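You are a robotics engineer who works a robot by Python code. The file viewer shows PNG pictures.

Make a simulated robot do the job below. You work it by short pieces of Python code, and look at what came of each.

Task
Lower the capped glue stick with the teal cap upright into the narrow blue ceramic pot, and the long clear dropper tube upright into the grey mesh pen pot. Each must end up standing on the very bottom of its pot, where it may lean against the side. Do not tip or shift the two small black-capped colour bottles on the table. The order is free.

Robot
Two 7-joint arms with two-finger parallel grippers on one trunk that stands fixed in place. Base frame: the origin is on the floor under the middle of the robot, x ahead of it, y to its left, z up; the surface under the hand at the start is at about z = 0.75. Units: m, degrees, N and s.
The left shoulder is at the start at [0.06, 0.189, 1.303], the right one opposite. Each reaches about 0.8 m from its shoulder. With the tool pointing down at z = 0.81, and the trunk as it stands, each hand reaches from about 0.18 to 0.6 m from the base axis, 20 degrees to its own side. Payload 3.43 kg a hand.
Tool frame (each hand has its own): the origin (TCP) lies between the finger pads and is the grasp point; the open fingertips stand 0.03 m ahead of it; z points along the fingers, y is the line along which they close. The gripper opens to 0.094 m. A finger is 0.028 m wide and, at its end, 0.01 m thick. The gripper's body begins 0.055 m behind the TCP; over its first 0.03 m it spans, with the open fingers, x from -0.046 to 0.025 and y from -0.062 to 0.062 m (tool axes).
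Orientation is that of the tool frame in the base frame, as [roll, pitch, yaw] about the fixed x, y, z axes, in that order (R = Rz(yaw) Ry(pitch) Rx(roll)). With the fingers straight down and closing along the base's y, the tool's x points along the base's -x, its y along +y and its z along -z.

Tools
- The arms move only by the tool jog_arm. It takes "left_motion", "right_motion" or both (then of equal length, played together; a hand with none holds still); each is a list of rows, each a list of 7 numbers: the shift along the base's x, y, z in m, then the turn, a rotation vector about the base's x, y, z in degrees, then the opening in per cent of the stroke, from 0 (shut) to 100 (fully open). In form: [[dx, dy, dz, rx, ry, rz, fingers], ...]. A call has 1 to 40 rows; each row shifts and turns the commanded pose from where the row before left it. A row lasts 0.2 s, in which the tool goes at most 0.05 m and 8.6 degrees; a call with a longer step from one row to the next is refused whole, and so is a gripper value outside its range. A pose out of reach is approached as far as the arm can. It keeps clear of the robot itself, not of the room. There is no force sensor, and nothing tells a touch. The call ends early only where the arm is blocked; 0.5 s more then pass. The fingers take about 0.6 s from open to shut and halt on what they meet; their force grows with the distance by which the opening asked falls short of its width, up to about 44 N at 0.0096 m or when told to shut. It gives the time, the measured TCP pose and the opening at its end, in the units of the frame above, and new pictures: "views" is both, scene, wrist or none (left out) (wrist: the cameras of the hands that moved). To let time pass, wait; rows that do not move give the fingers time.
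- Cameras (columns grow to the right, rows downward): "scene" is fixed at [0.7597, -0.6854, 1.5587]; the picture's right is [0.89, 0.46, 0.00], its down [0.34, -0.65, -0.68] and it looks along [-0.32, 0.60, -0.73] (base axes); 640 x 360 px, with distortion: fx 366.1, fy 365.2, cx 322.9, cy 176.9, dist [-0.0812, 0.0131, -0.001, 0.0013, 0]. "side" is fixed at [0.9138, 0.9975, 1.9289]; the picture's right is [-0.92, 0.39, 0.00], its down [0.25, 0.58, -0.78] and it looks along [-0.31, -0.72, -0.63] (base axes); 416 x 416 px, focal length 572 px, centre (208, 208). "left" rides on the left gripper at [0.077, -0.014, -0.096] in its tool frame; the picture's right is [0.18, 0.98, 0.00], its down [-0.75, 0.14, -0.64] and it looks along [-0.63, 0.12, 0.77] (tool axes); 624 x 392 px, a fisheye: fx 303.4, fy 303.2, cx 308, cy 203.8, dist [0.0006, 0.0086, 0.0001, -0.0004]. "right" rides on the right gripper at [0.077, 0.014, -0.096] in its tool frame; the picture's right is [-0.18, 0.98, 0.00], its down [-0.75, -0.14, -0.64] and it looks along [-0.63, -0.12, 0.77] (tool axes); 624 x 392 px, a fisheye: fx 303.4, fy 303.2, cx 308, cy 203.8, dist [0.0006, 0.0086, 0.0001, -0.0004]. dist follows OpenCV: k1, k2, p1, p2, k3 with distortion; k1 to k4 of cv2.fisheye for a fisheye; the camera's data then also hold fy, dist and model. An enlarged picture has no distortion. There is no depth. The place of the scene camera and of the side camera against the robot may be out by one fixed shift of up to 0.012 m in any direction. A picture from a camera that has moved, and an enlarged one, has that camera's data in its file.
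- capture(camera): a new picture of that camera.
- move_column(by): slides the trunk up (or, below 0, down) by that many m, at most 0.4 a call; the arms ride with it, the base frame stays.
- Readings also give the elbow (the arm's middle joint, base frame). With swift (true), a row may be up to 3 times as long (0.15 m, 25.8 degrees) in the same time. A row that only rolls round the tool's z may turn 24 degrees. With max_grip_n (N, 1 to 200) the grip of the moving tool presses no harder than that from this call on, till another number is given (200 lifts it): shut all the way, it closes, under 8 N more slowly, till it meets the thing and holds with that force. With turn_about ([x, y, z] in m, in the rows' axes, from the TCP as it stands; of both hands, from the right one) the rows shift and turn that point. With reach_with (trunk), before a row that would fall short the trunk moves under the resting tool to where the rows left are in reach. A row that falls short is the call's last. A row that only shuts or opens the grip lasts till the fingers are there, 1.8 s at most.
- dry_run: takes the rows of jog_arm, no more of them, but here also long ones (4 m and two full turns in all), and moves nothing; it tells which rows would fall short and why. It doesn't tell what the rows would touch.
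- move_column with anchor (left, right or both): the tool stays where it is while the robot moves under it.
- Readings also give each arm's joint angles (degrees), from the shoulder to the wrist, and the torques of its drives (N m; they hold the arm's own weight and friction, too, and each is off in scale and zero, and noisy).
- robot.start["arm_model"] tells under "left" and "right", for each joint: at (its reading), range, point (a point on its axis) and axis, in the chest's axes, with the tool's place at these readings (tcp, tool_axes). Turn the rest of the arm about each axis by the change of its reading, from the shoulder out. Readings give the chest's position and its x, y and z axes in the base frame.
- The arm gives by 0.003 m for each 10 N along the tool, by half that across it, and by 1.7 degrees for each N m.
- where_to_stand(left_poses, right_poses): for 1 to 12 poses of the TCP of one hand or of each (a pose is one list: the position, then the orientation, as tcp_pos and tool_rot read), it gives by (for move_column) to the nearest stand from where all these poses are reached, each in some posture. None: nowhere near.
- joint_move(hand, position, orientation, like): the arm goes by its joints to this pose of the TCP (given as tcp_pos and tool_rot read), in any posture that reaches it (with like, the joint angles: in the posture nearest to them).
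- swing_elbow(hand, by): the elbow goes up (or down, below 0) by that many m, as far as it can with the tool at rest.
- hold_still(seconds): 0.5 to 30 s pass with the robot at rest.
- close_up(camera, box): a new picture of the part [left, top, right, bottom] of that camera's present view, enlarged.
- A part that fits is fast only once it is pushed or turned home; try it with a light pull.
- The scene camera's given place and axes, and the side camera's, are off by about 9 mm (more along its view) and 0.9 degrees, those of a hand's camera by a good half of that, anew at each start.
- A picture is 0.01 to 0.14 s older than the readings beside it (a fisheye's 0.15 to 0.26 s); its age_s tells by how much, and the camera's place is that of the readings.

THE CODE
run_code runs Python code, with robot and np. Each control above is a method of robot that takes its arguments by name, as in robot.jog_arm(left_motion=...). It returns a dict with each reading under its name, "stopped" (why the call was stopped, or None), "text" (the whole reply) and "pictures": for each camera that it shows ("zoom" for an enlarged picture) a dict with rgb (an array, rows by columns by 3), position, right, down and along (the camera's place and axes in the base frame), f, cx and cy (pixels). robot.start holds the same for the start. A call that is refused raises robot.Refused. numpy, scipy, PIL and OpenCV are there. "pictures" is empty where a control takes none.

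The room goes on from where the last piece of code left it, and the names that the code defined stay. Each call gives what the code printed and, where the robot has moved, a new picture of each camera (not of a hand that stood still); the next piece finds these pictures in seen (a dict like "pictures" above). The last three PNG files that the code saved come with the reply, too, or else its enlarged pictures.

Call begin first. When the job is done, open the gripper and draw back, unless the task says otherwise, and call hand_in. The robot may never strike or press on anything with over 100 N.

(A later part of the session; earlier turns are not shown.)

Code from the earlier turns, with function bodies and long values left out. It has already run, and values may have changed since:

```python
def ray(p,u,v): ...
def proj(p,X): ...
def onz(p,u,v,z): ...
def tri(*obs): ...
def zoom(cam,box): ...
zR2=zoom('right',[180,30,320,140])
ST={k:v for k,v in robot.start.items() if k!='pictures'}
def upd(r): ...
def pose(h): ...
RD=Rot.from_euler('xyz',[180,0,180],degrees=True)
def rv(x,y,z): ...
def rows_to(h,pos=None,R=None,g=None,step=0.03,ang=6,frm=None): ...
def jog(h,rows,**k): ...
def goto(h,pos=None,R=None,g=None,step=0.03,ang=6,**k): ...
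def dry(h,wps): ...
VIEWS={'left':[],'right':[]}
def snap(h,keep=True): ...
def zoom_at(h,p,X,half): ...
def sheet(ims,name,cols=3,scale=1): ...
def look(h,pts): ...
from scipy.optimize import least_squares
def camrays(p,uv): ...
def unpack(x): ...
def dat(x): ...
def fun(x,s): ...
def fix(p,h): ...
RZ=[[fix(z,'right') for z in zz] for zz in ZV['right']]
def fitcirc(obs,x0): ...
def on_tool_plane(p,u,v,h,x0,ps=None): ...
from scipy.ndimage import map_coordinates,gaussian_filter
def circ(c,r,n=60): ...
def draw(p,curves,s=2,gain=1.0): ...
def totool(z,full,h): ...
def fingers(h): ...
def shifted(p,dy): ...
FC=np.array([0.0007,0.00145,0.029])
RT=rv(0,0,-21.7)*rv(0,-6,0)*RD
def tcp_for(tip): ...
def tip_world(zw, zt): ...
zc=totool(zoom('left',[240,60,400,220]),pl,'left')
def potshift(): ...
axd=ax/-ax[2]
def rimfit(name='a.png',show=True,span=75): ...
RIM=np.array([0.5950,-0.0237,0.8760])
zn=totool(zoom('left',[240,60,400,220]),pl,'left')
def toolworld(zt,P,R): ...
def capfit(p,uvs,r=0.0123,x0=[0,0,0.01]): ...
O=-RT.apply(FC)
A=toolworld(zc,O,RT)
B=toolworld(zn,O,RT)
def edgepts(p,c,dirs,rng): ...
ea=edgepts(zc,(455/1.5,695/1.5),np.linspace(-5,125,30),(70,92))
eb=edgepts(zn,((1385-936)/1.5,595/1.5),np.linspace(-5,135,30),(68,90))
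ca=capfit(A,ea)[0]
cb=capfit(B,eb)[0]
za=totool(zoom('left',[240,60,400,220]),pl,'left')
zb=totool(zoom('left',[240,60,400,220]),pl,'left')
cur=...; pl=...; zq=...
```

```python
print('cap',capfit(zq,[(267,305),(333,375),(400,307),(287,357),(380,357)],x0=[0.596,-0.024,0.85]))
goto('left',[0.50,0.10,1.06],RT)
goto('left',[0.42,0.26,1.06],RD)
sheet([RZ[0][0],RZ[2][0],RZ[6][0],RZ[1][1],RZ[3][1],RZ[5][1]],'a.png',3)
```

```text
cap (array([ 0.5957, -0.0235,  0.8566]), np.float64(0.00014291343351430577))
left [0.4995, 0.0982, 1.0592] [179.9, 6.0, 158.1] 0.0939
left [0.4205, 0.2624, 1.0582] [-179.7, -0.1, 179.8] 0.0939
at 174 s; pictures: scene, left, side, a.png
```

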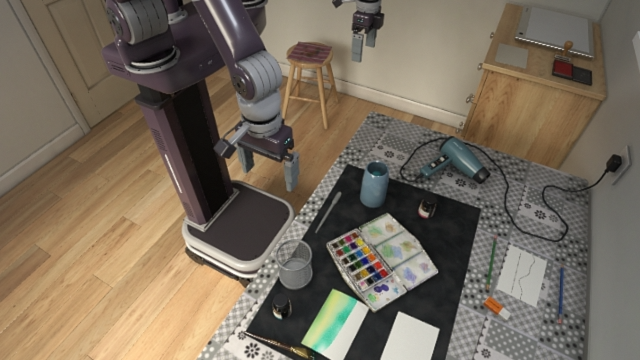

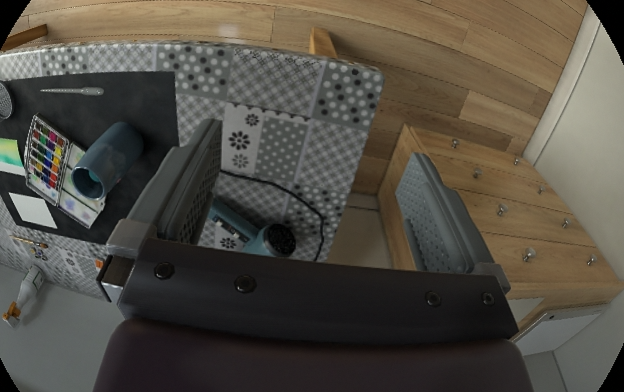

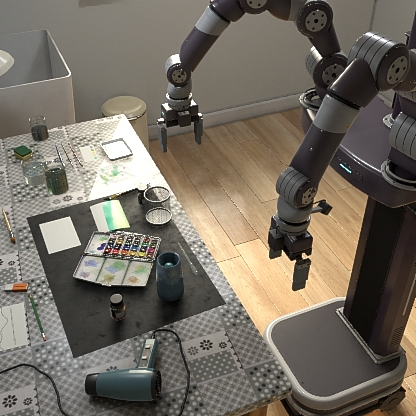

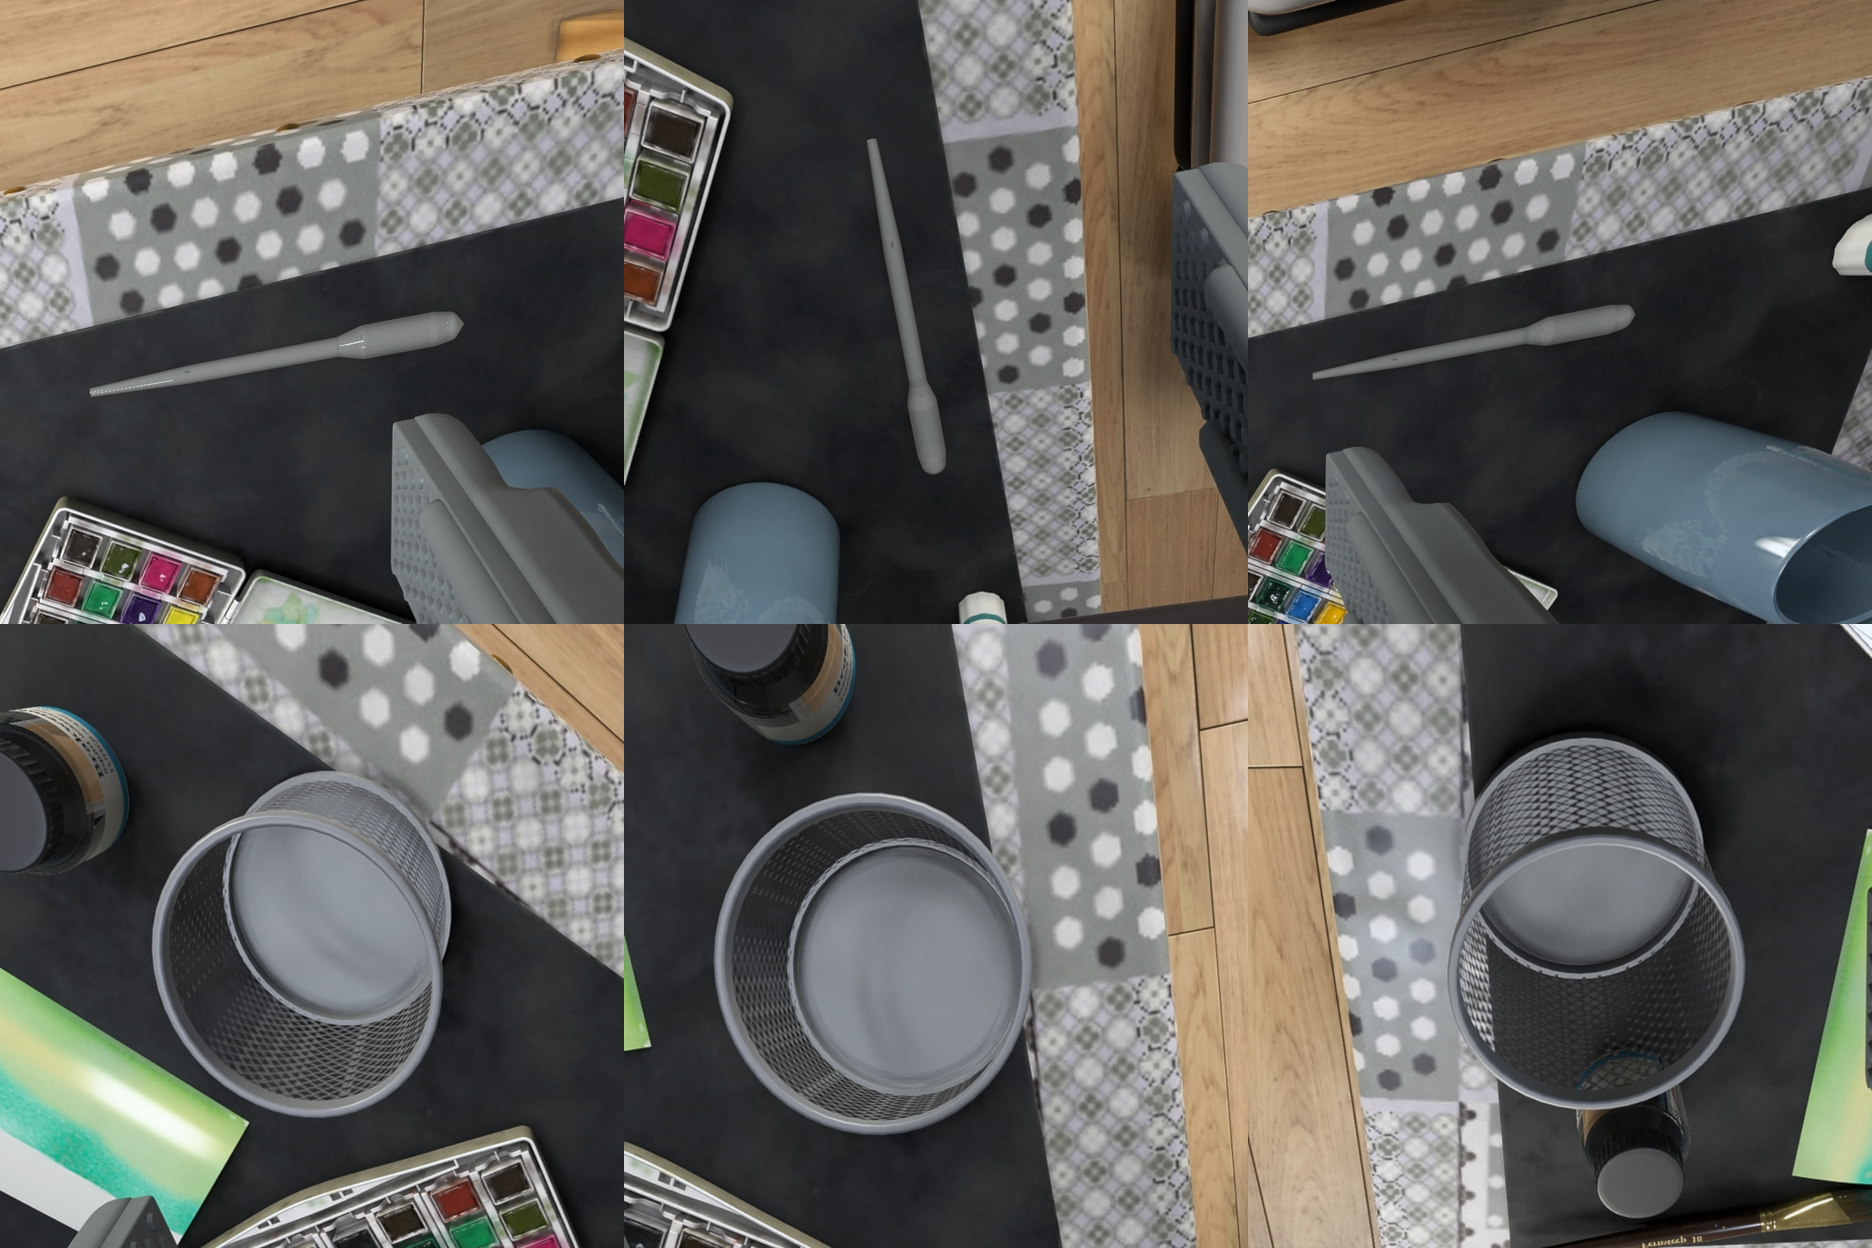

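```python
a,b,c_=RZ[0][0],RZ[2][0],RZ[6][0]
print('tip',tri((a,90,392),(b,871-624,139),(c_,1313-1248,376)))
print('end',tri((a,463,324),(b,935-624,472),(c_,1635-1248,314)))
print('bulb start',tri((a,365,340),(b,923-624,402),(c_,1542-1248,332)))
print('neck',tri((a,338,347),(b,919-624,380),(c_,1523-1248,337)))
print('bulb dia',np.linalg.norm(onz(b,910-624,425,0.757)-onz(b,942-624,420,0.757)),'stem',np.linalg.norm(onz(b,903-624,340,0.757)-onz(b,920-624,337,0.757)))
a,b,c_=RZ[1][1],RZ[3][1],RZ[5][1]
print('rim outer',fitcirc([(a,[(153,945-624),(280,811-624),(442,985-624),(325,1117-624)]),(b,[(715-624,960-624),(870-624,793-624),(1032-624,970-624),(880-624,1134-624)]),(c_,[(1449-1248,968-624),(1745-1248,965-624),(1597-1248,1108-624)])],[0.5,-0.34,0.85,0.04]))
print('rim inner',fitcirc([(a,[(167,945-624),(280,826-624),(431,985-624),(325,1104-624)]),(b,[(731-624,960-624),(870-624,808-624),(1017-624,970-624),(880-624,1121-624)]),(c_,[(1462-1248,968-624),(1732-1248,965-624),(1597-1248,1096-624)])],[0.5,-0.34,0.85,0.04]))
print('floor',fitcirc([(a,[(234,890-624),(345,1009-624),(275,976-624)]),(b,[(801-624,965-624),(905-624,850-624),(910-624,1082-624)]),(c_,[(1580-1248,963-624),(1505-1248,935-624),(1660-1248,931-624)])],[0.5,-0.34,0.76,0.04]))
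print('bottle cap',tri((c_,1640-1248,1183-624),(fix({**zR2,'pose':VIEWS['right'][0]['pose']},'right'),156,454)))
```

```text
tip (array([ 0.5062, -0.2077,  0.753 ]), [0.0003, 0.0006, 0.0004])
end (array([ 0.5056, -0.0532,  0.7597]), [0.0005, 0.0007, 0.0002])
bulb start (array([ 0.5058, -0.0919,  0.7555]), [0.001, 0.0014, 0.0019])
neck (array([ 0.5061, -0.1028,  0.7562]), [0.0009, 0.0015, 0.001])
bulb dia 0.014451531200737335 stem 0.007190763260294769
rim outer (array([ 0.5208, -0.3403,  0.8485,  0.041 ]), np.float64(0.001436300360886822))
rim inner (array([ 0.5208, -0.3404,  0.847 ,  0.0375]), np.float64(0.0014981178539973244))
floor (array([ 0.5205, -0.341 ,  0.758 ,  0.0369]), np.float64(0.0017845764522934904))
bottle cap (array([ 0.5411, -0.4348,  0.8155]), [0.0007, 0.0007])
at 174 s; pictures: none, as the robot has not moved
```

```python
pl=snap('left',False);T=totool(pl,pl,'left')
def hit(p,u,v,axis,val):
    o,d=ray(p,u,v);return ((o+d*(val-o[axis])/d[axis])*1000).round(1)
for nm,uv in dict(rail_m_front=(147,239),rail_m_back=(117,307),rail_p_front=(500,277),rail_p_back=(519,337),body_m=(122,322),body_p=(515,345)).items(): print(nm,hit(T,*uv,0,0.025))
# blue pot outline from the scene close-up, relative to its own rim
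zs=zoom('scene',[350,160,400,215])
c_rim=onz(zs,337,55,0.876);print(c_rim)
for (u,v) in[(266,60),(258,75),(240,130),(231,180),(222,235),(410,62),(407,125),(397,200),(387,260)]:
    o,d=ray(zs,u,v);t=((c_rim-o)[:2]@d[:2])/(d[:2]@d[:2]);X=o+t*d;print((u,v),'z',X[2].round(3),'r',np.linalg.norm((X-c_rim)[:2]).round(4))
pr=snap('right',False)
z1=zoom('scene',[215,80,325,200]);z2=zoom('side',[255,180,345,300]);z3=zoom('side',[145,60,225,160])
sheet([z1,z2,z3],'a.png',3)
```

```text
rail_m_front [ 25.  -44.9 -57.3]
rail_m_back [ 25.  -44.9 -75.9]
rail_p_front [ 25.   48.9 -57.5]
rail_p_back [ 25.   46.5 -77.1]
body_m [ 25.  -42.7 -78.8]
body_p [ 25.   43.9 -79.1]
[ 0.5774 -0.0312  0.876 ]
(266, 60) z 0.868 r 0.0279
(258, 75) z 0.859 r 0.0303
(240, 130) z 0.825 r 0.0349
(231, 180) z 0.793 r 0.0362
(222, 235) z 0.756 r 0.0374
(410, 62) z 0.879 r 0.0289
(407, 125) z 0.843 r 0.0325
(397, 200) z 0.797 r 0.0343
(387, 260) z 0.757 r 0.0351
at 175 s; pictures: scene, side, a.png
```

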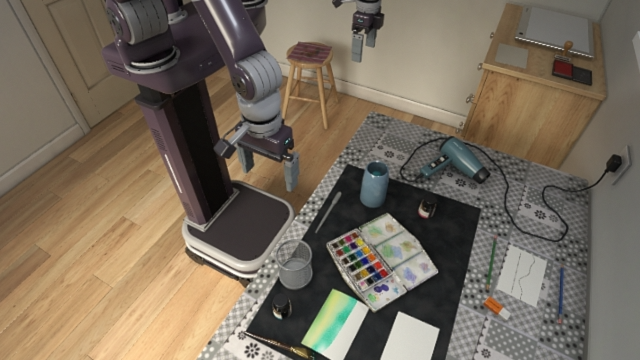

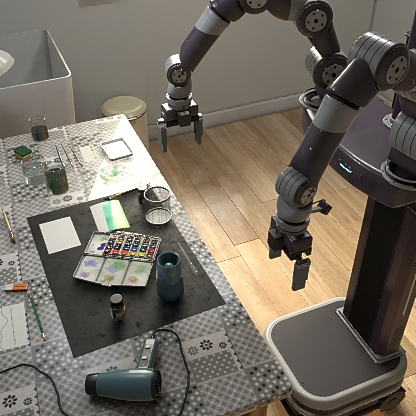

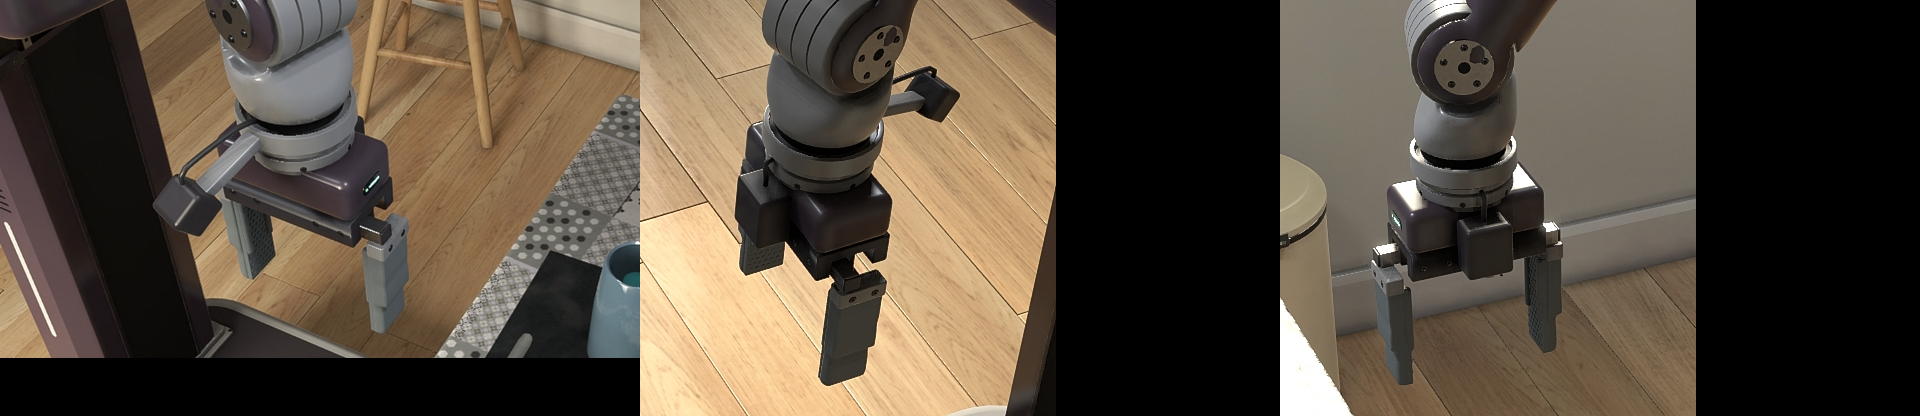

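```python
A_=20
RG=rv(0,-3,0)*rv(0,0,90)*rv(0,A_,0)*RD
MAT=0.7515
def low(R,gap):
    pts=np.array([[sx*0.014,sy*(gap/2+t),0.03] for sx in(-1,1) for sy in(-1,1) for t in(0,0.0105)]);return R.apply(pts)[:,2].min()
zt_=RG.apply([0,0,1])
tz=MAT+0.001-low(RG,0.028)
bulb=np.array([0.5057,-0.075,0.7583])
s_=(bulb[2]-tz)/zt_[2];PG=bulb-zt_*s_
print('grasp TCP',PG,'bulb ahead of TCP',s_)
# clearance to blue pot
box=np.array([[x,y,z] for x in np.linspace(-0.025,0.025,6) for y in(-0.047,0.047) for z in np.linspace(-0.12,-0.055,8)]);Wb=PG+RG.apply(box)
m=Wb[:,2]<0.88;print('clear',(np.hypot(Wb[m,0]-0.5958,Wb[m,1]+0.024)-np.interp(Wb[m,2],[0.8,0.835,0.876],[0.038,0.0355,0.031])).min())
YF=-18.2
RF=rv(0,0,YF)*rv(0,-(90-A_),0)*RD
MPc=np.array([0.5207,-0.3405,0.754])
def tcp_from_tip(tip,R): return np.array(tip)-R.apply(RG.inv().apply(np.array([0.5062,-0.2077,0.753])-PG))
wps=[(PG+[-0.01,0,0.20],RG),(PG+[0,0,0.05],RG),(PG,RG),(PG+[-0.01,0,0.2],RG),([0.46,-0.2,1.02],rv(0,0,90)*RD),([0.46,-0.32,1.02],rv(0,0,YF)*RD),(tcp_from_tip(MPc+[-0.03,0.01,0.13],RF),RF),(tcp_from_tip(MPc+[0,0,0.12],RF),RF),(tcp_from_tip(MPc,RF),RF)]
print([np.round(w[0],3) for w in wps])
r=dry('right',wps)
```

```text
grasp TCP [ 0.5042 -0.0646  0.7867] bulb ahead of TCP 0.0302812760112821
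clear 0.011243917080159899
[array([ 0.494, -0.065,  0.987]), array([ 0.504, -0.065,  0.837]), array([ 0.504, -0.065,  0.787]), array([ 0.494, -0.065,  0.987]), array([ 0.46, -0.2 ,  1.02]), array([ 0.46, -0.32,  1.02]), array([ 0.459, -0.32 ,  1.027]), array([ 0.489, -0.33 ,  1.017]), array([ 0.489, -0.33 ,  0.897])]
every row is in reach
at 175 s; pictures: scene, side
```

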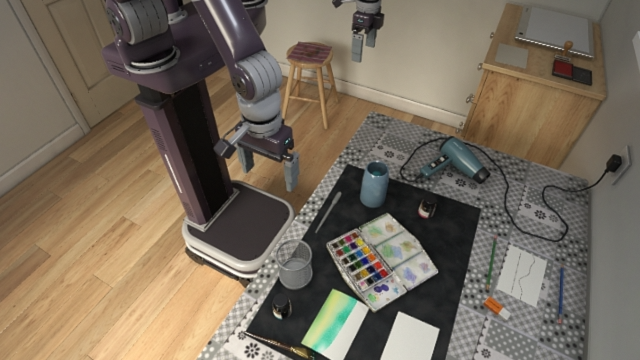

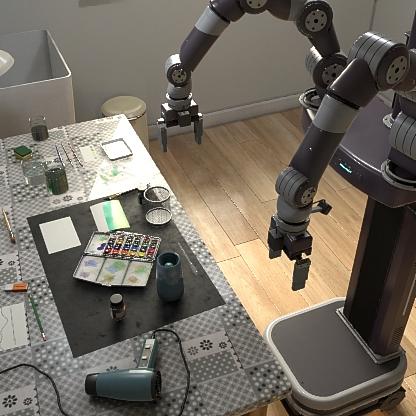

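```python
RG=rv(0,0,90)*RD;PG=np.array([0.5057,-0.076,0.7825])
RF=rv(0,0,YF)*rv(0,-88,0)*RD
wps=[(PG+[0,0,0.20],RG),(PG+[0,0,0.05],RG),(PG,RG),(PG+[0,0,0.2],RG),([0.46,-0.2,1.02],RG),([0.46,-0.32,1.02],rv(0,0,YF)*RD),(tcp_from_tip(MPc+[-0.0,0.0,0.14],RF),RF),(tcp_from_tip(MPc,RF),RF),(tcp_from_tip(MPc,RF)+[-0.08,0.026,0.03],RF)]
print([np.round(w[0],3) for w in wps])
r=dry('right',wps)
if 'every row' in r['text']:
    goto('right',PG+[0,-0.01,0.2],RG,g=36)
    goto('right',PG+[0,0,0.04],RG,step=0.02)
    pr=snap('right',False)
    z=zoom_at('right',pr,[0.506,-0.09,0.765],90);zt=totool(z,pr,'right');zw=fix(z,'right')
    sheet([draw(zw,[np.array([[0.5062,-0.2077,0.753],[0.5056,-0.0532,0.7590]])],s=1.5,gain=1.4)],'a.png',1)
```

```text
[array([ 0.506, -0.076,  0.982]), array([ 0.506, -0.076,  0.832]), array([ 0.506, -0.076,  0.782]), array([ 0.506, -0.076,  0.982]), array([ 0.46, -0.2 ,  1.02]), array([ 0.46, -0.32,  1.02]), array([ 0.497, -0.332,  1.027]), array([ 0.497, -0.332,  0.887]), array([ 0.417, -0.306,  0.917])]
every row is in reach
right [0.5065, -0.0844, 0.9827] [-180.0, -0.1, -90.1] 0.0338
right [0.506, -0.0782, 0.8238] [179.7, 0.0, -90.1] 0.0338
at 180 s; pictures: scene, right, side, a.png
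```

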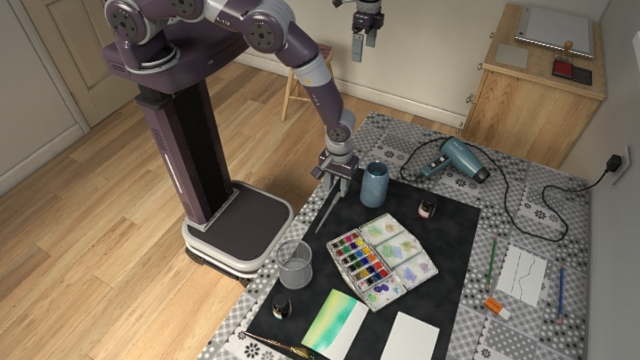

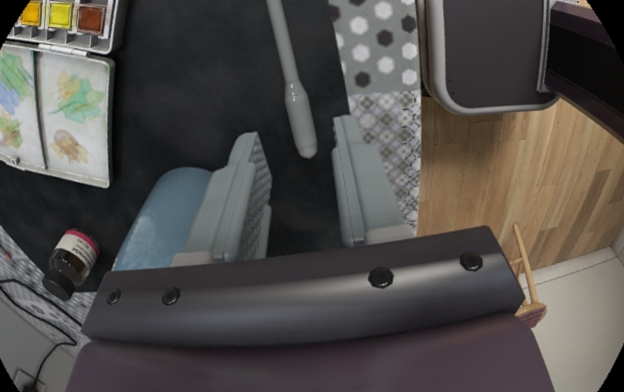

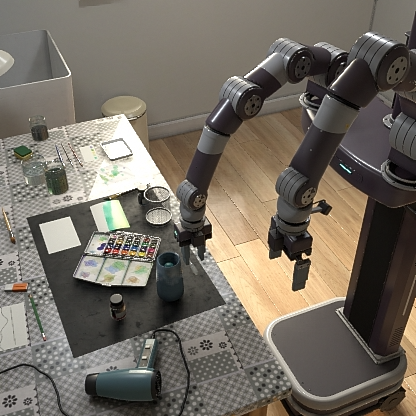

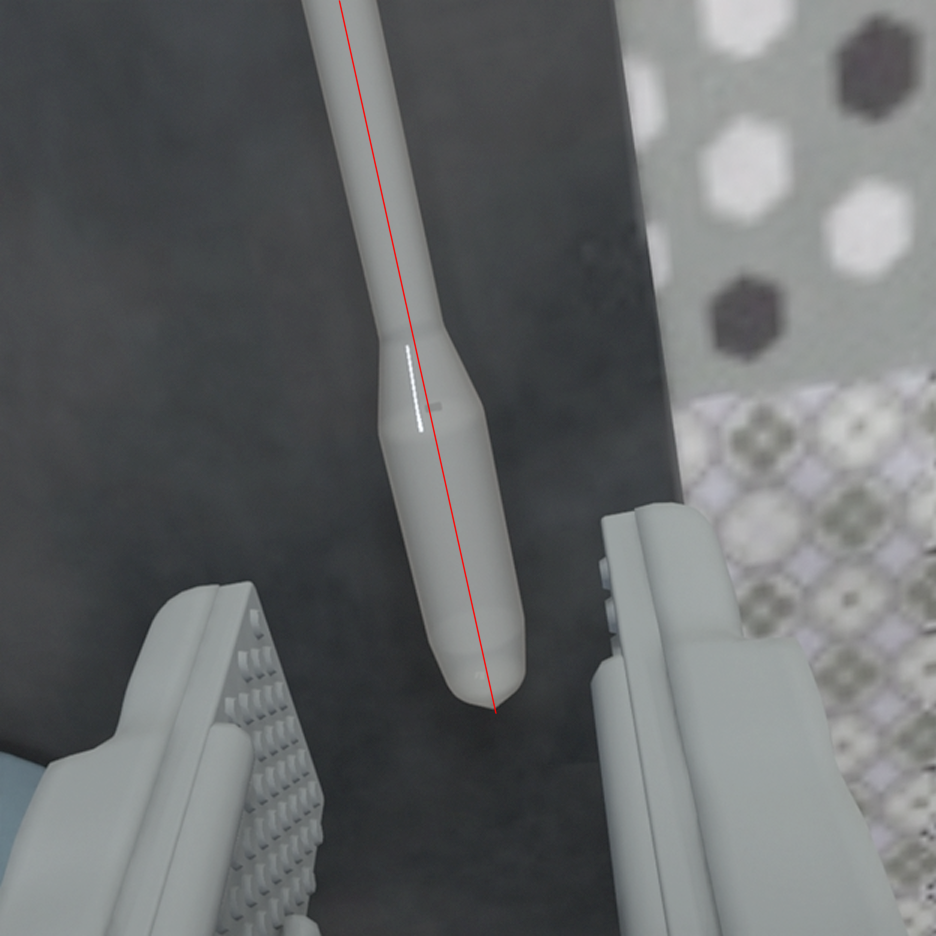

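```python
a=hit(zt,251/1.5,582/1.5,0,0.0133);b=hit(zt,602/1.5,517/1.5,0,0.0133);print(a,b)
FCR=np.array([0,(a[1]+b[1])/2000,(a[2]+b[2])/2000]);print(FCR)
def tip_world_r(zw,zt,X=None):
    X=FCR if X is None else X
    A=np.array([zt['right'],zt['down'],zt['along']]);B=np.array([zw['right'],zw['down'],zw['along']])
    return zw['position']+B.T@(A@(X-zt['position']))
tw=tip_world_r(zw,zt);print(tw,ST['right_tcp_pos'])
d=np.array([0.5057,-0.0765,0.7527])-tw;print(d)
jog('right',[[*(d*0.25),0,0,0,36]]*3+[[*(d*0.125),0,0,0,36]]*2)
pr=snap('right',False);print(ST['right_tcp_pos'],ST['right_joint torques'])
z=zoom_at('right',pr,[0.506,-0.085,0.76],90);zt1=totool(z,pr,'right');zw1=fix(z,'right');print(tip_world_r(zw1,zt1))
z2=zoom('scene',[310,165,365,220]);z3=zoom('side',[165,225,225,290])
sheet([z,z2,z3],'a.png',3)
```

```text
[ 13.3 -18.   29.7] [13.3 17.7 30. ]
[ 0.     -0.0002  0.0299]
[ 0.5054 -0.0806  0.7935] [0.5058, -0.0782, 0.8241]
[ 0.0003  0.0041 -0.0408]
[0.5053, -0.0736, 0.7825] [-0.06, -16.59, -8.71, -2.57, -0.06, -0.23, 0.12]
[ 0.5056 -0.0748  0.752 ]
at 182 s; pictures: scene, right, side, a.png
```

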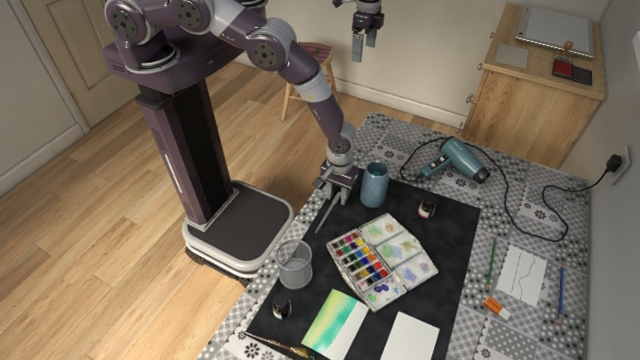

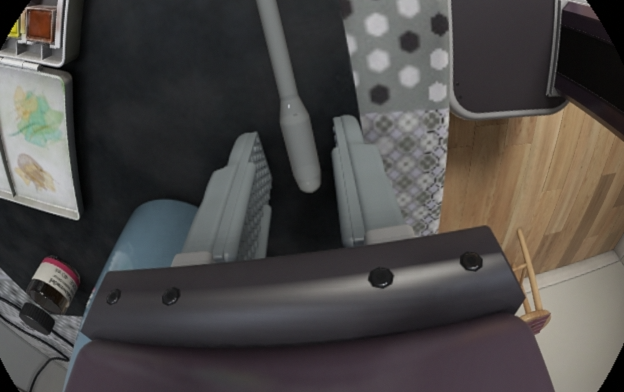

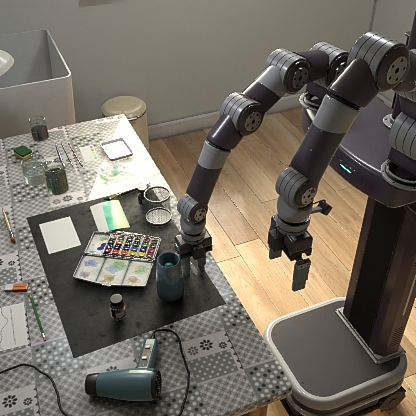

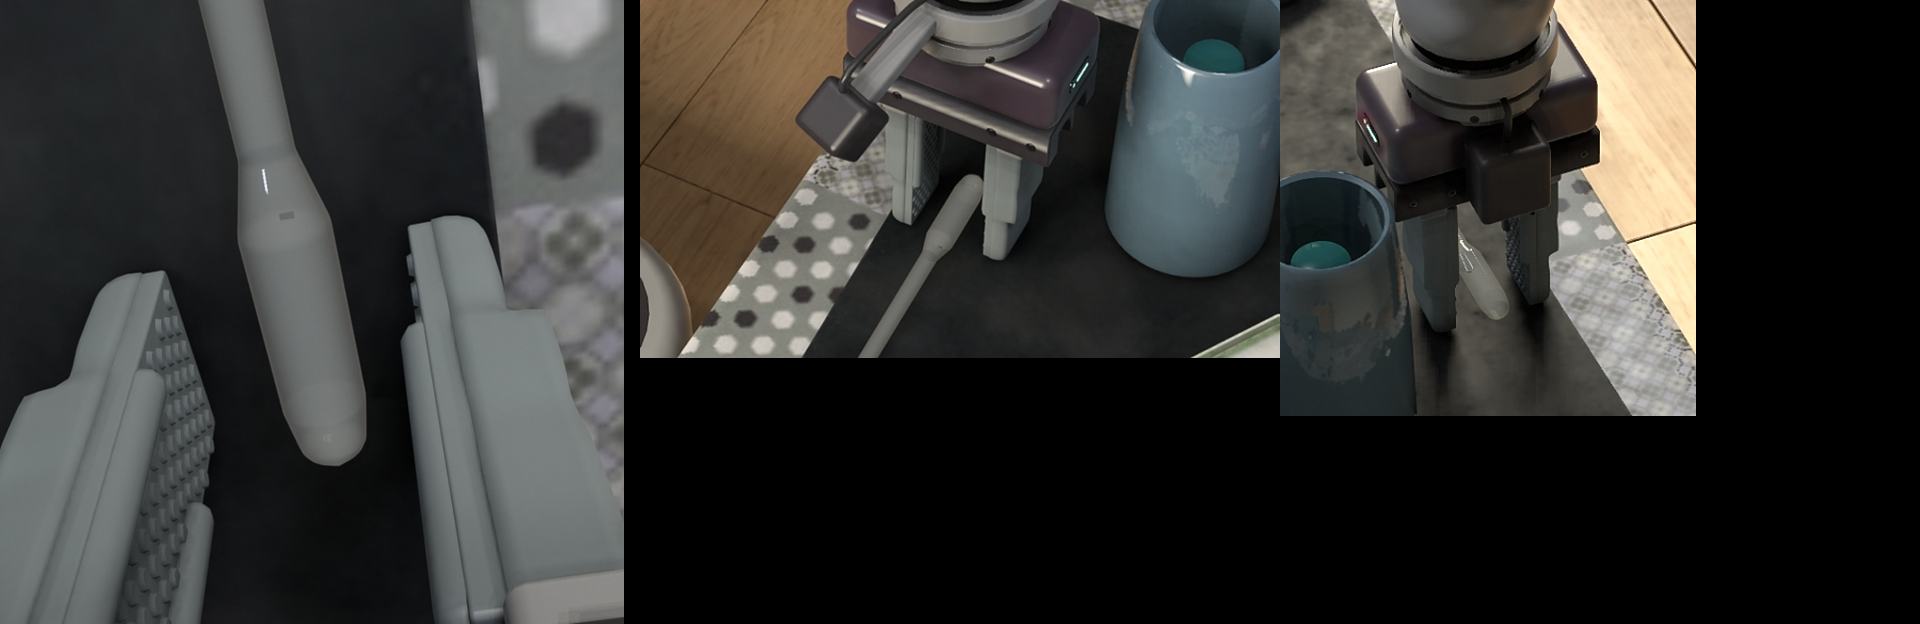

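```python
jog('right',[[0,0,0,0,0,0,21]])
jog('right',[[0,0,0,0,0,0,0]],max_grip_n=7)
pr=snap('right',False);print(ST['right_finger_gap'],ST['right_tcp_pos'])
za=totool(zoom('right',[190,0,400,210]),pr,'right')
jog('right',[[0,0,0.0025,0,0,0,0]]*4)
upd(robot.hold_still(seconds=4))
pr=snap('right',False);print(ST['right_finger_gap'],ST['right_tcp_pos'])
zb=totool(zoom('right',[190,0,400,210]),pr,'right')
z2=zoom('scene',[295,170,365,240])
sheet([za,zb,z2],'a.png',3)
```

```text
0.0122 [0.5061, -0.0741, 0.7822]
0.0122 [0.5049, -0.0738, 0.792]
at 190 s; pictures: scene, right, side, a.png
```

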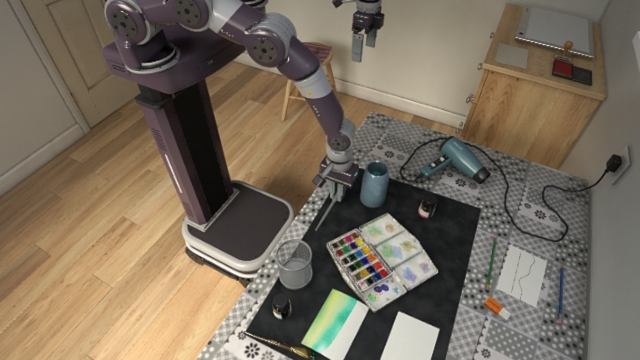

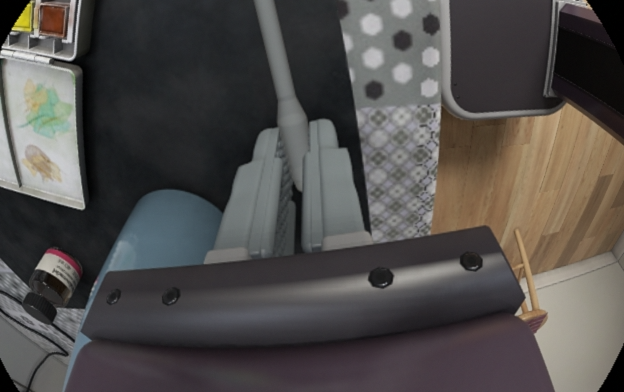

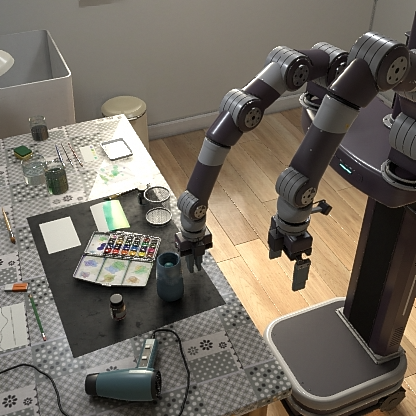

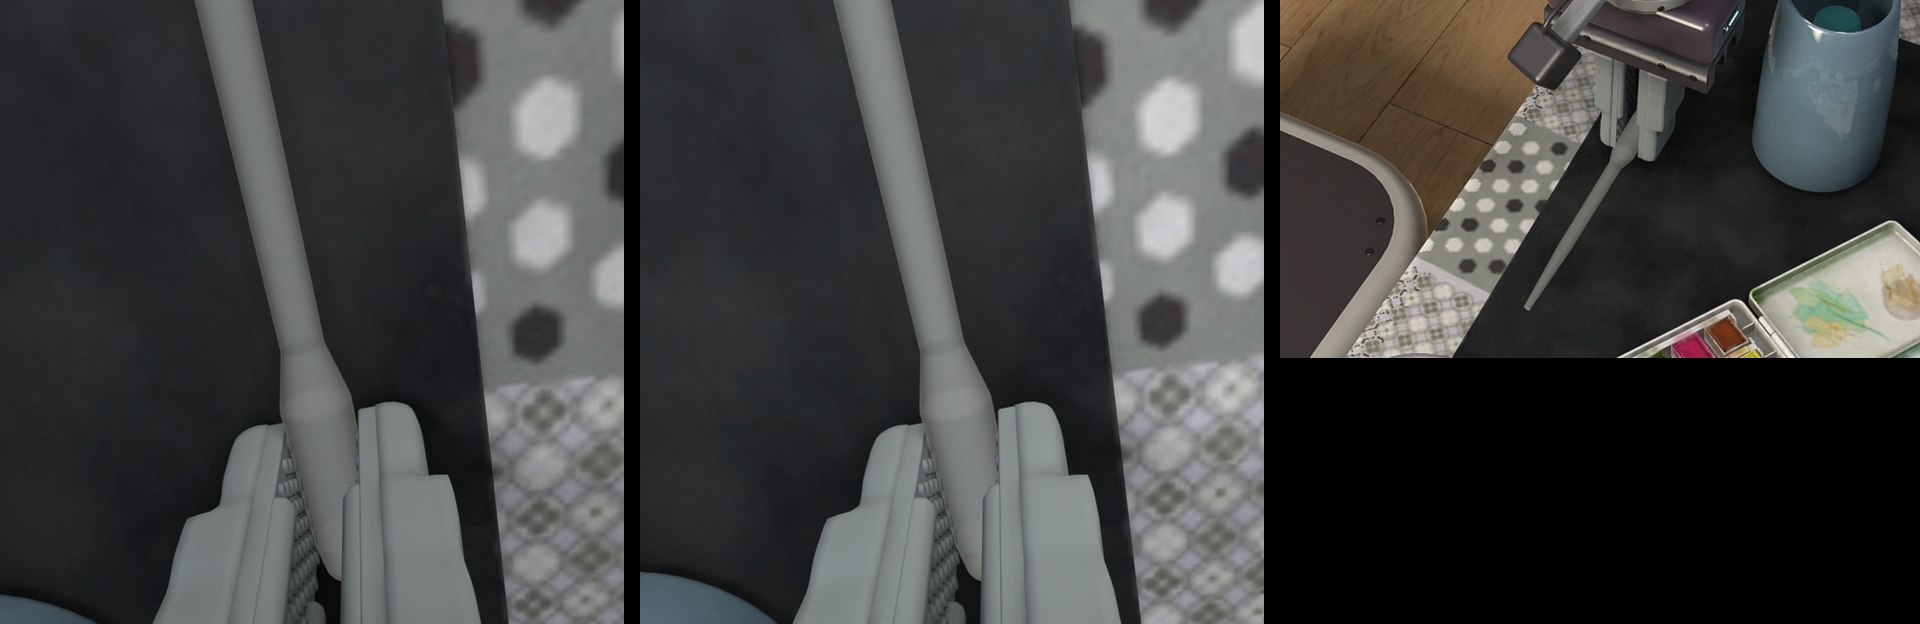

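```python
PG=np.array([0.5058,-0.0742,0.7823])
TIP=np.array([0.1335,0.0,0.0293]);END=np.array([-0.021,0,0.0232])
def tcp_from_tip(tip,R): return np.array(tip)-R.apply(TIP)
RF=rv(0,0,YF)*rv(0,-87.7,0)*RD
print(RF.apply(TIP-END)/np.linalg.norm(TIP-END))
wps=[(PG+[-0.003,-0.005,0.2],RG),([0.50,-0.2,1.03],RG),([0.50,-0.31,1.03],rv(0,0,YF)*RD),(tcp_from_tip(MPc+[0,0,0.14],RF),RF)]
r=dry('right',wps)
if 'every row' in r['text']:
    for p,R in wps:
        goto('right',p,R,step=0.015,ang=4);print(ST['right_joint angles'])
        if ST['right_finger_gap']<0.01:break
pr=snap('right',False)
zb=totool(zoom('right',[190,0,400,210]),pr,'right')
z2=zoom('scene',[250,170,340,290]);z3=zoom('side',[110,110,220,230])
sheet([zb,z2,z3],'a.png',3)
```

```text
[-0.0006  0.0002 -1.    ]
right hand would fall short: row 10, 11, 12 (row 10: joint 3 at its end (1 is at the shoulder); short by 0.002 m and 6.0 degrees; another posture of the arm reaches the last pose; with reach_with the robot looks for a place from which the rows are in reach)
at 191 s; pictures: scene, side, a.png
```

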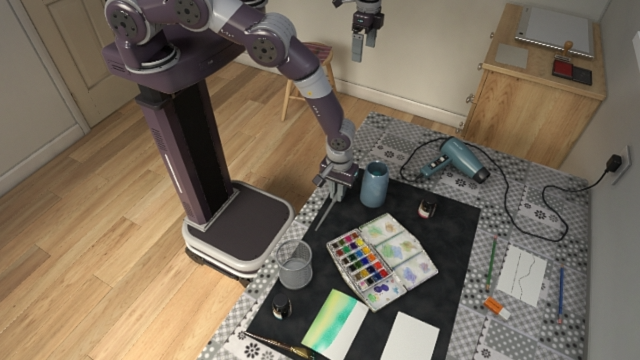

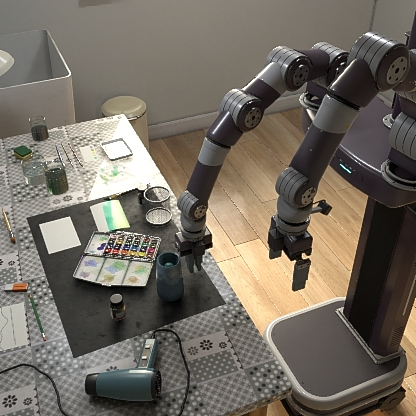

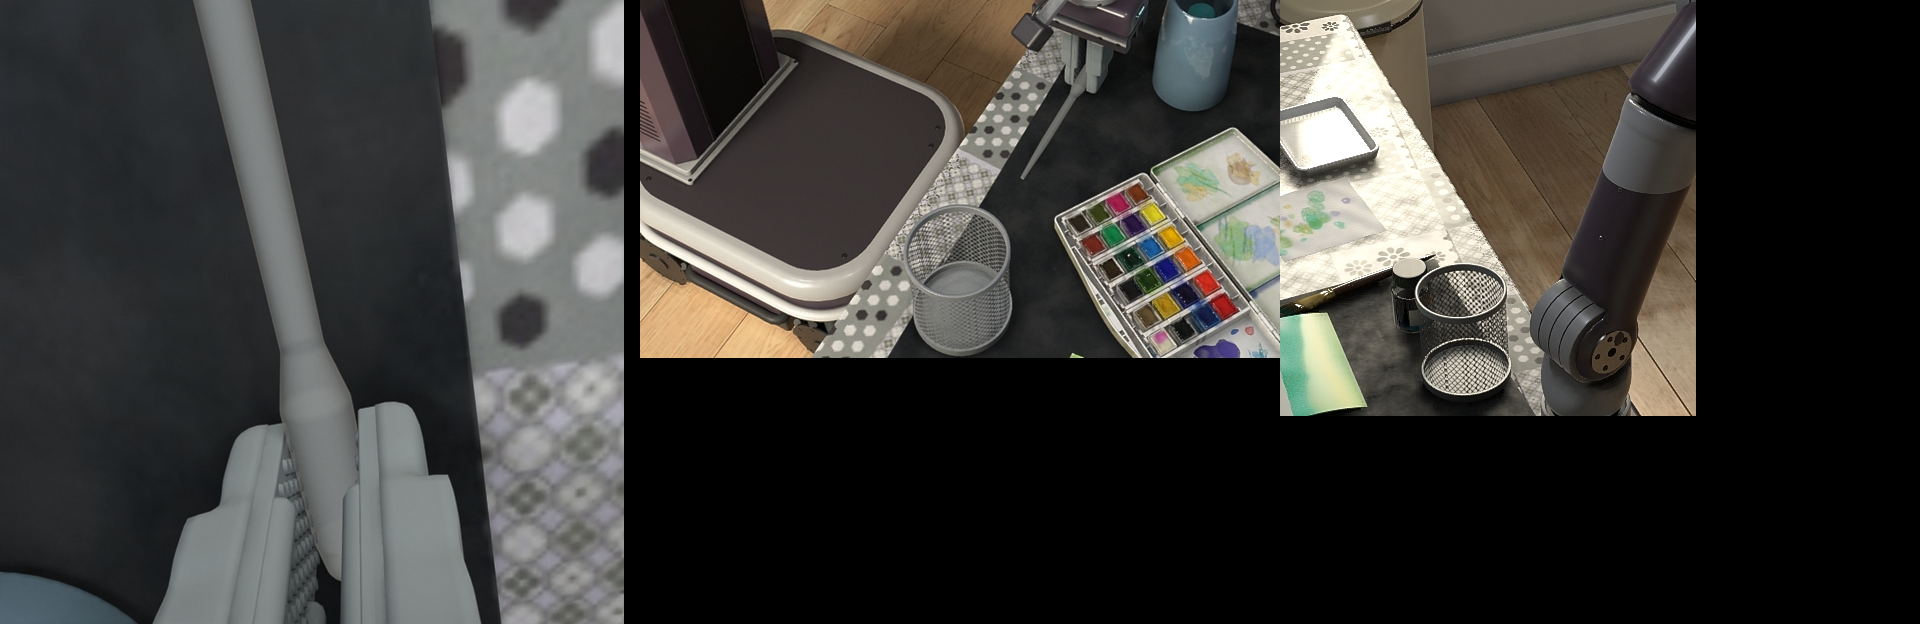

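```python
PF=tcp_from_tip(MPc+[0,0,0.14],RF);print(PF)
wps=[(PG+[-0.003,-0.005,0.2],RG),([0.50,-0.2,1.03],RG),(PF,rv(0,0,YF)*RD)]
r=dry('right',wps+[(PF,RF)])
r=dry('right',wps)
if 'every row' in r['text']:
    for p,R in wps:
        goto('right',p,R,step=0.015,ang=4);print(ST['right_joint angles'])
        if ST['right_finger_gap']<0.01:break
    rows=rows_to('right',PF,RF,step=0.015,ang=4)
    print(robot.dry_run(right_motion=rows)['text'])
```

```text
[ 0.498  -0.333   1.0286]
every row is in reach
every row is in reach
right [0.5019, -0.0799, 0.9827] [179.9, 0.3, -90.1] 0.0122
[-13.8, 42.0, 29.4, 72.7, 0.6, 35.7, -76.6]
right [0.5025, -0.1979, 1.03] [-179.9, 0.0, -90.0] 0.0122
[1.2, 33.4, 29.6, 78.8, 0.1, 38.0, -91.2]
right [0.496, -0.3331, 1.0271] [-180.0, 0.1, 161.6] 0.0122
[18.3, 37.1, 27.6, 74.7, -0.1, 40.6, 0.2]
every row is in reach
at 203 s; pictures: scene, right, side
```

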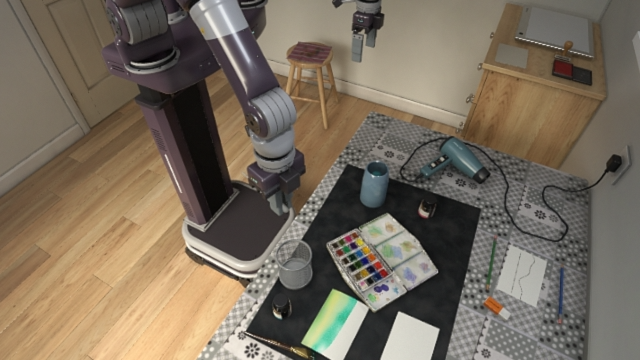

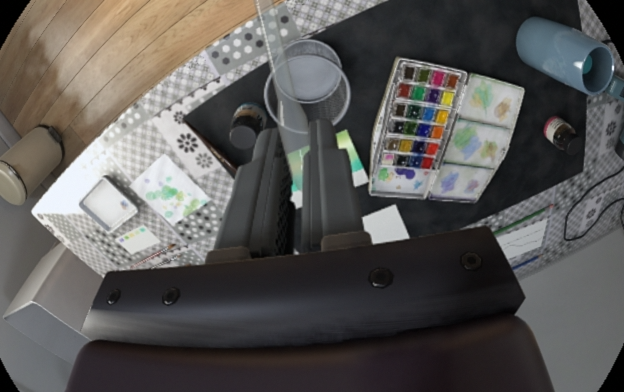

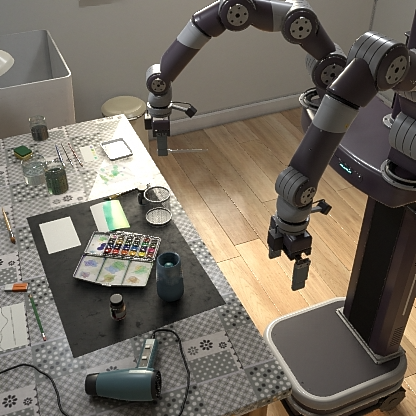

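```python
jog('right',rows);print(ST['right_tcp_pos'],ST['right_tool_rot'],ST['right_joint angles'],ST['right_finger_gap'])
pr=snap('right',False)
zb=totool(zoom('right',[190,0,400,210]),pr,'right')
z2=zoom('scene',[250,170,340,290]);z3=zoom('side',[110,110,220,230])
sheet([zb,z2,z3],'a.png',3)
RL=rv(0,0,-90)*rv(0,-25,0)*RD
r=dry('left',[([0.48,0.05,1.03],rv(0,0,-90)*RD),([0.49,-0.15,0.93],RL)])
```

```text
[0.4974, -0.3326, 1.0288] [-170.5, 87.4, 171.0] [18.2, 32.7, 72.8, 76.7, 0.2, -89.7, -0.4] 0.0122
every row is in reach
at 208 s; pictures: scene, right, side, a.png
```

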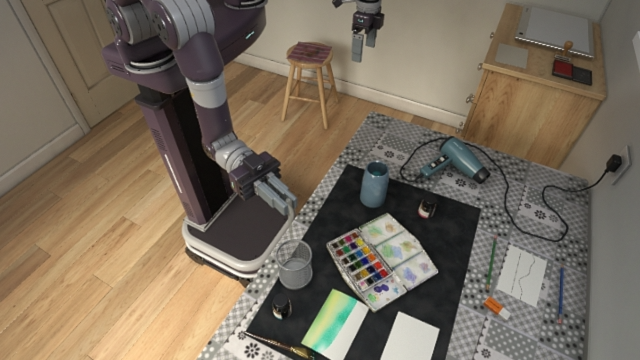

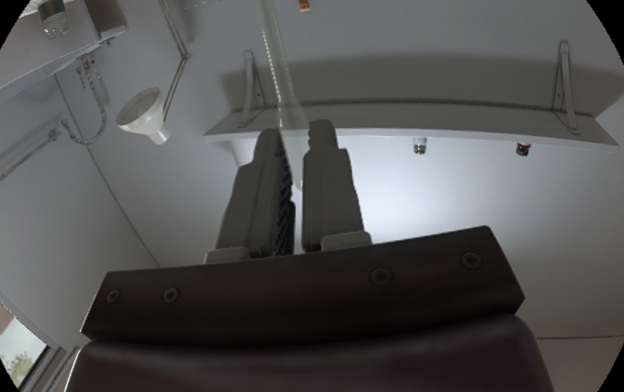

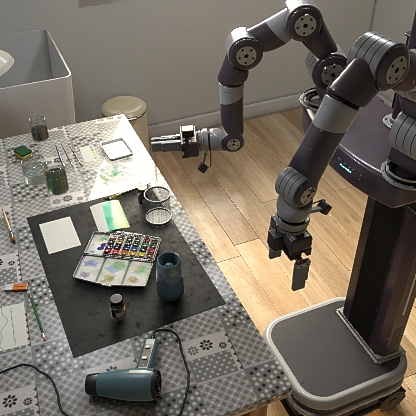

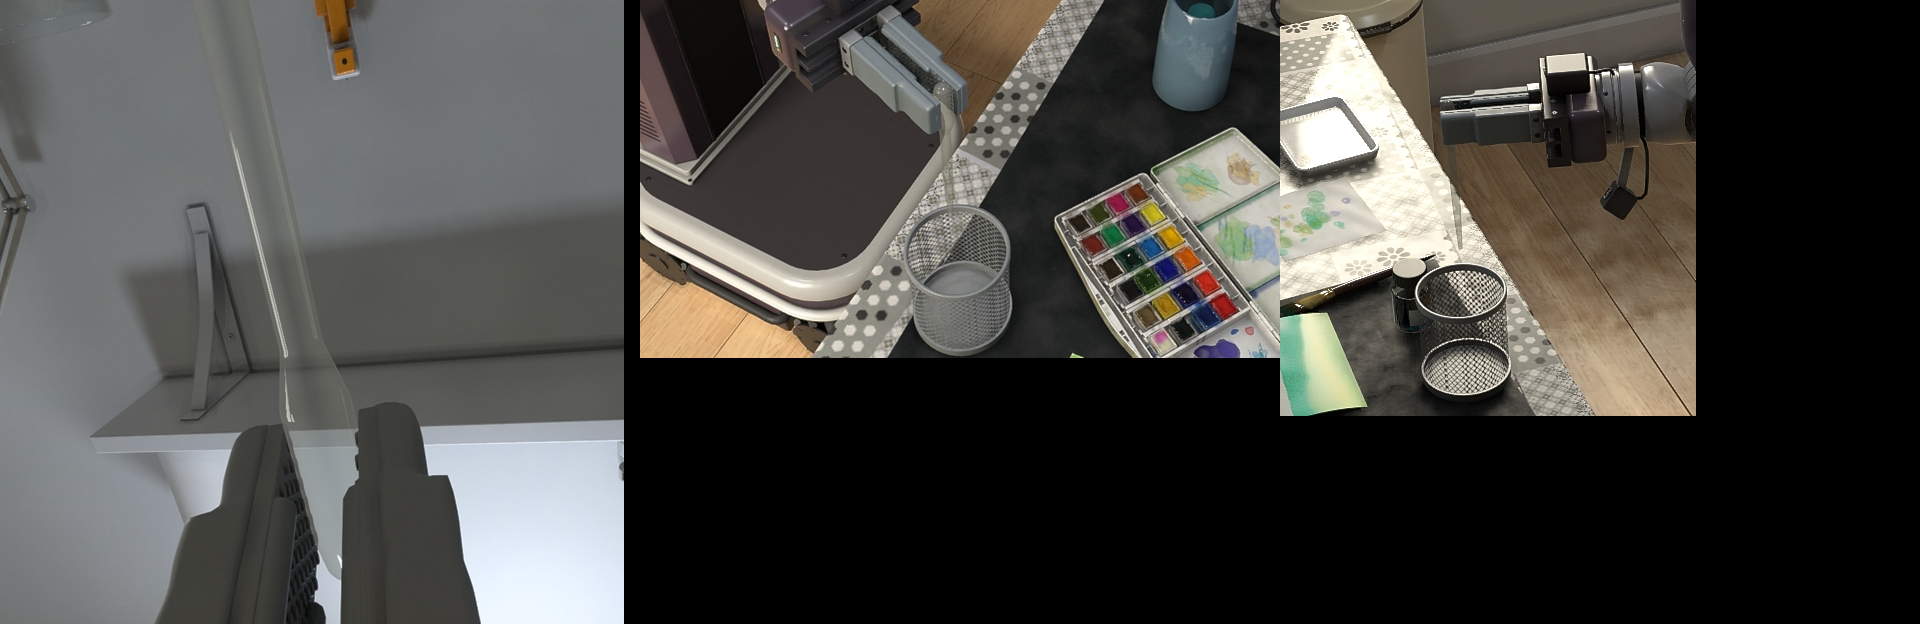

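```python
goto('left',[0.48,0.05,1.03],rv(0,0,-90)*RD);goto('left',[0.50,-0.14,0.95],RL)
def side_l(X=[0.522,-0.34,0.83],half=80):
    pl=snap('left',False);return fix(zoom_at('left',pl,X,half),'left')
def dline():
    P,R=pose('right');return P+R.apply(np.array([TIP,END]))
s1=side_l([0.522,-0.34,0.92],100);i1=draw(s1,[dline(),circ([0.5207,-0.3405,0.849],0.041)],1.5,1.3)
goto('right',tcp_from_tip(MPc+[0,0,0.025],RF),RF,step=0.012)
s2=side_l();i2=draw(s2,[dline(),circ([0.5207,-0.3405,0.849],0.041),circ([0.5207,-0.3405,0.754],0.0375)],1.5,1.3)
sheet([i1,i2],'a.png',2)
```

```text
left [0.4791, 0.0508, 1.0304] [179.8, 0.1, 90.2] 0.0939
left [0.5021, -0.1434, 0.9494] [-179.9, 24.9, 90.1] 0.0939
right [0.498, -0.3314, 0.9139] [179.3, 87.7, 161.5] 0.0122
at 217 s; pictures: scene, right, left, side, a.png
```

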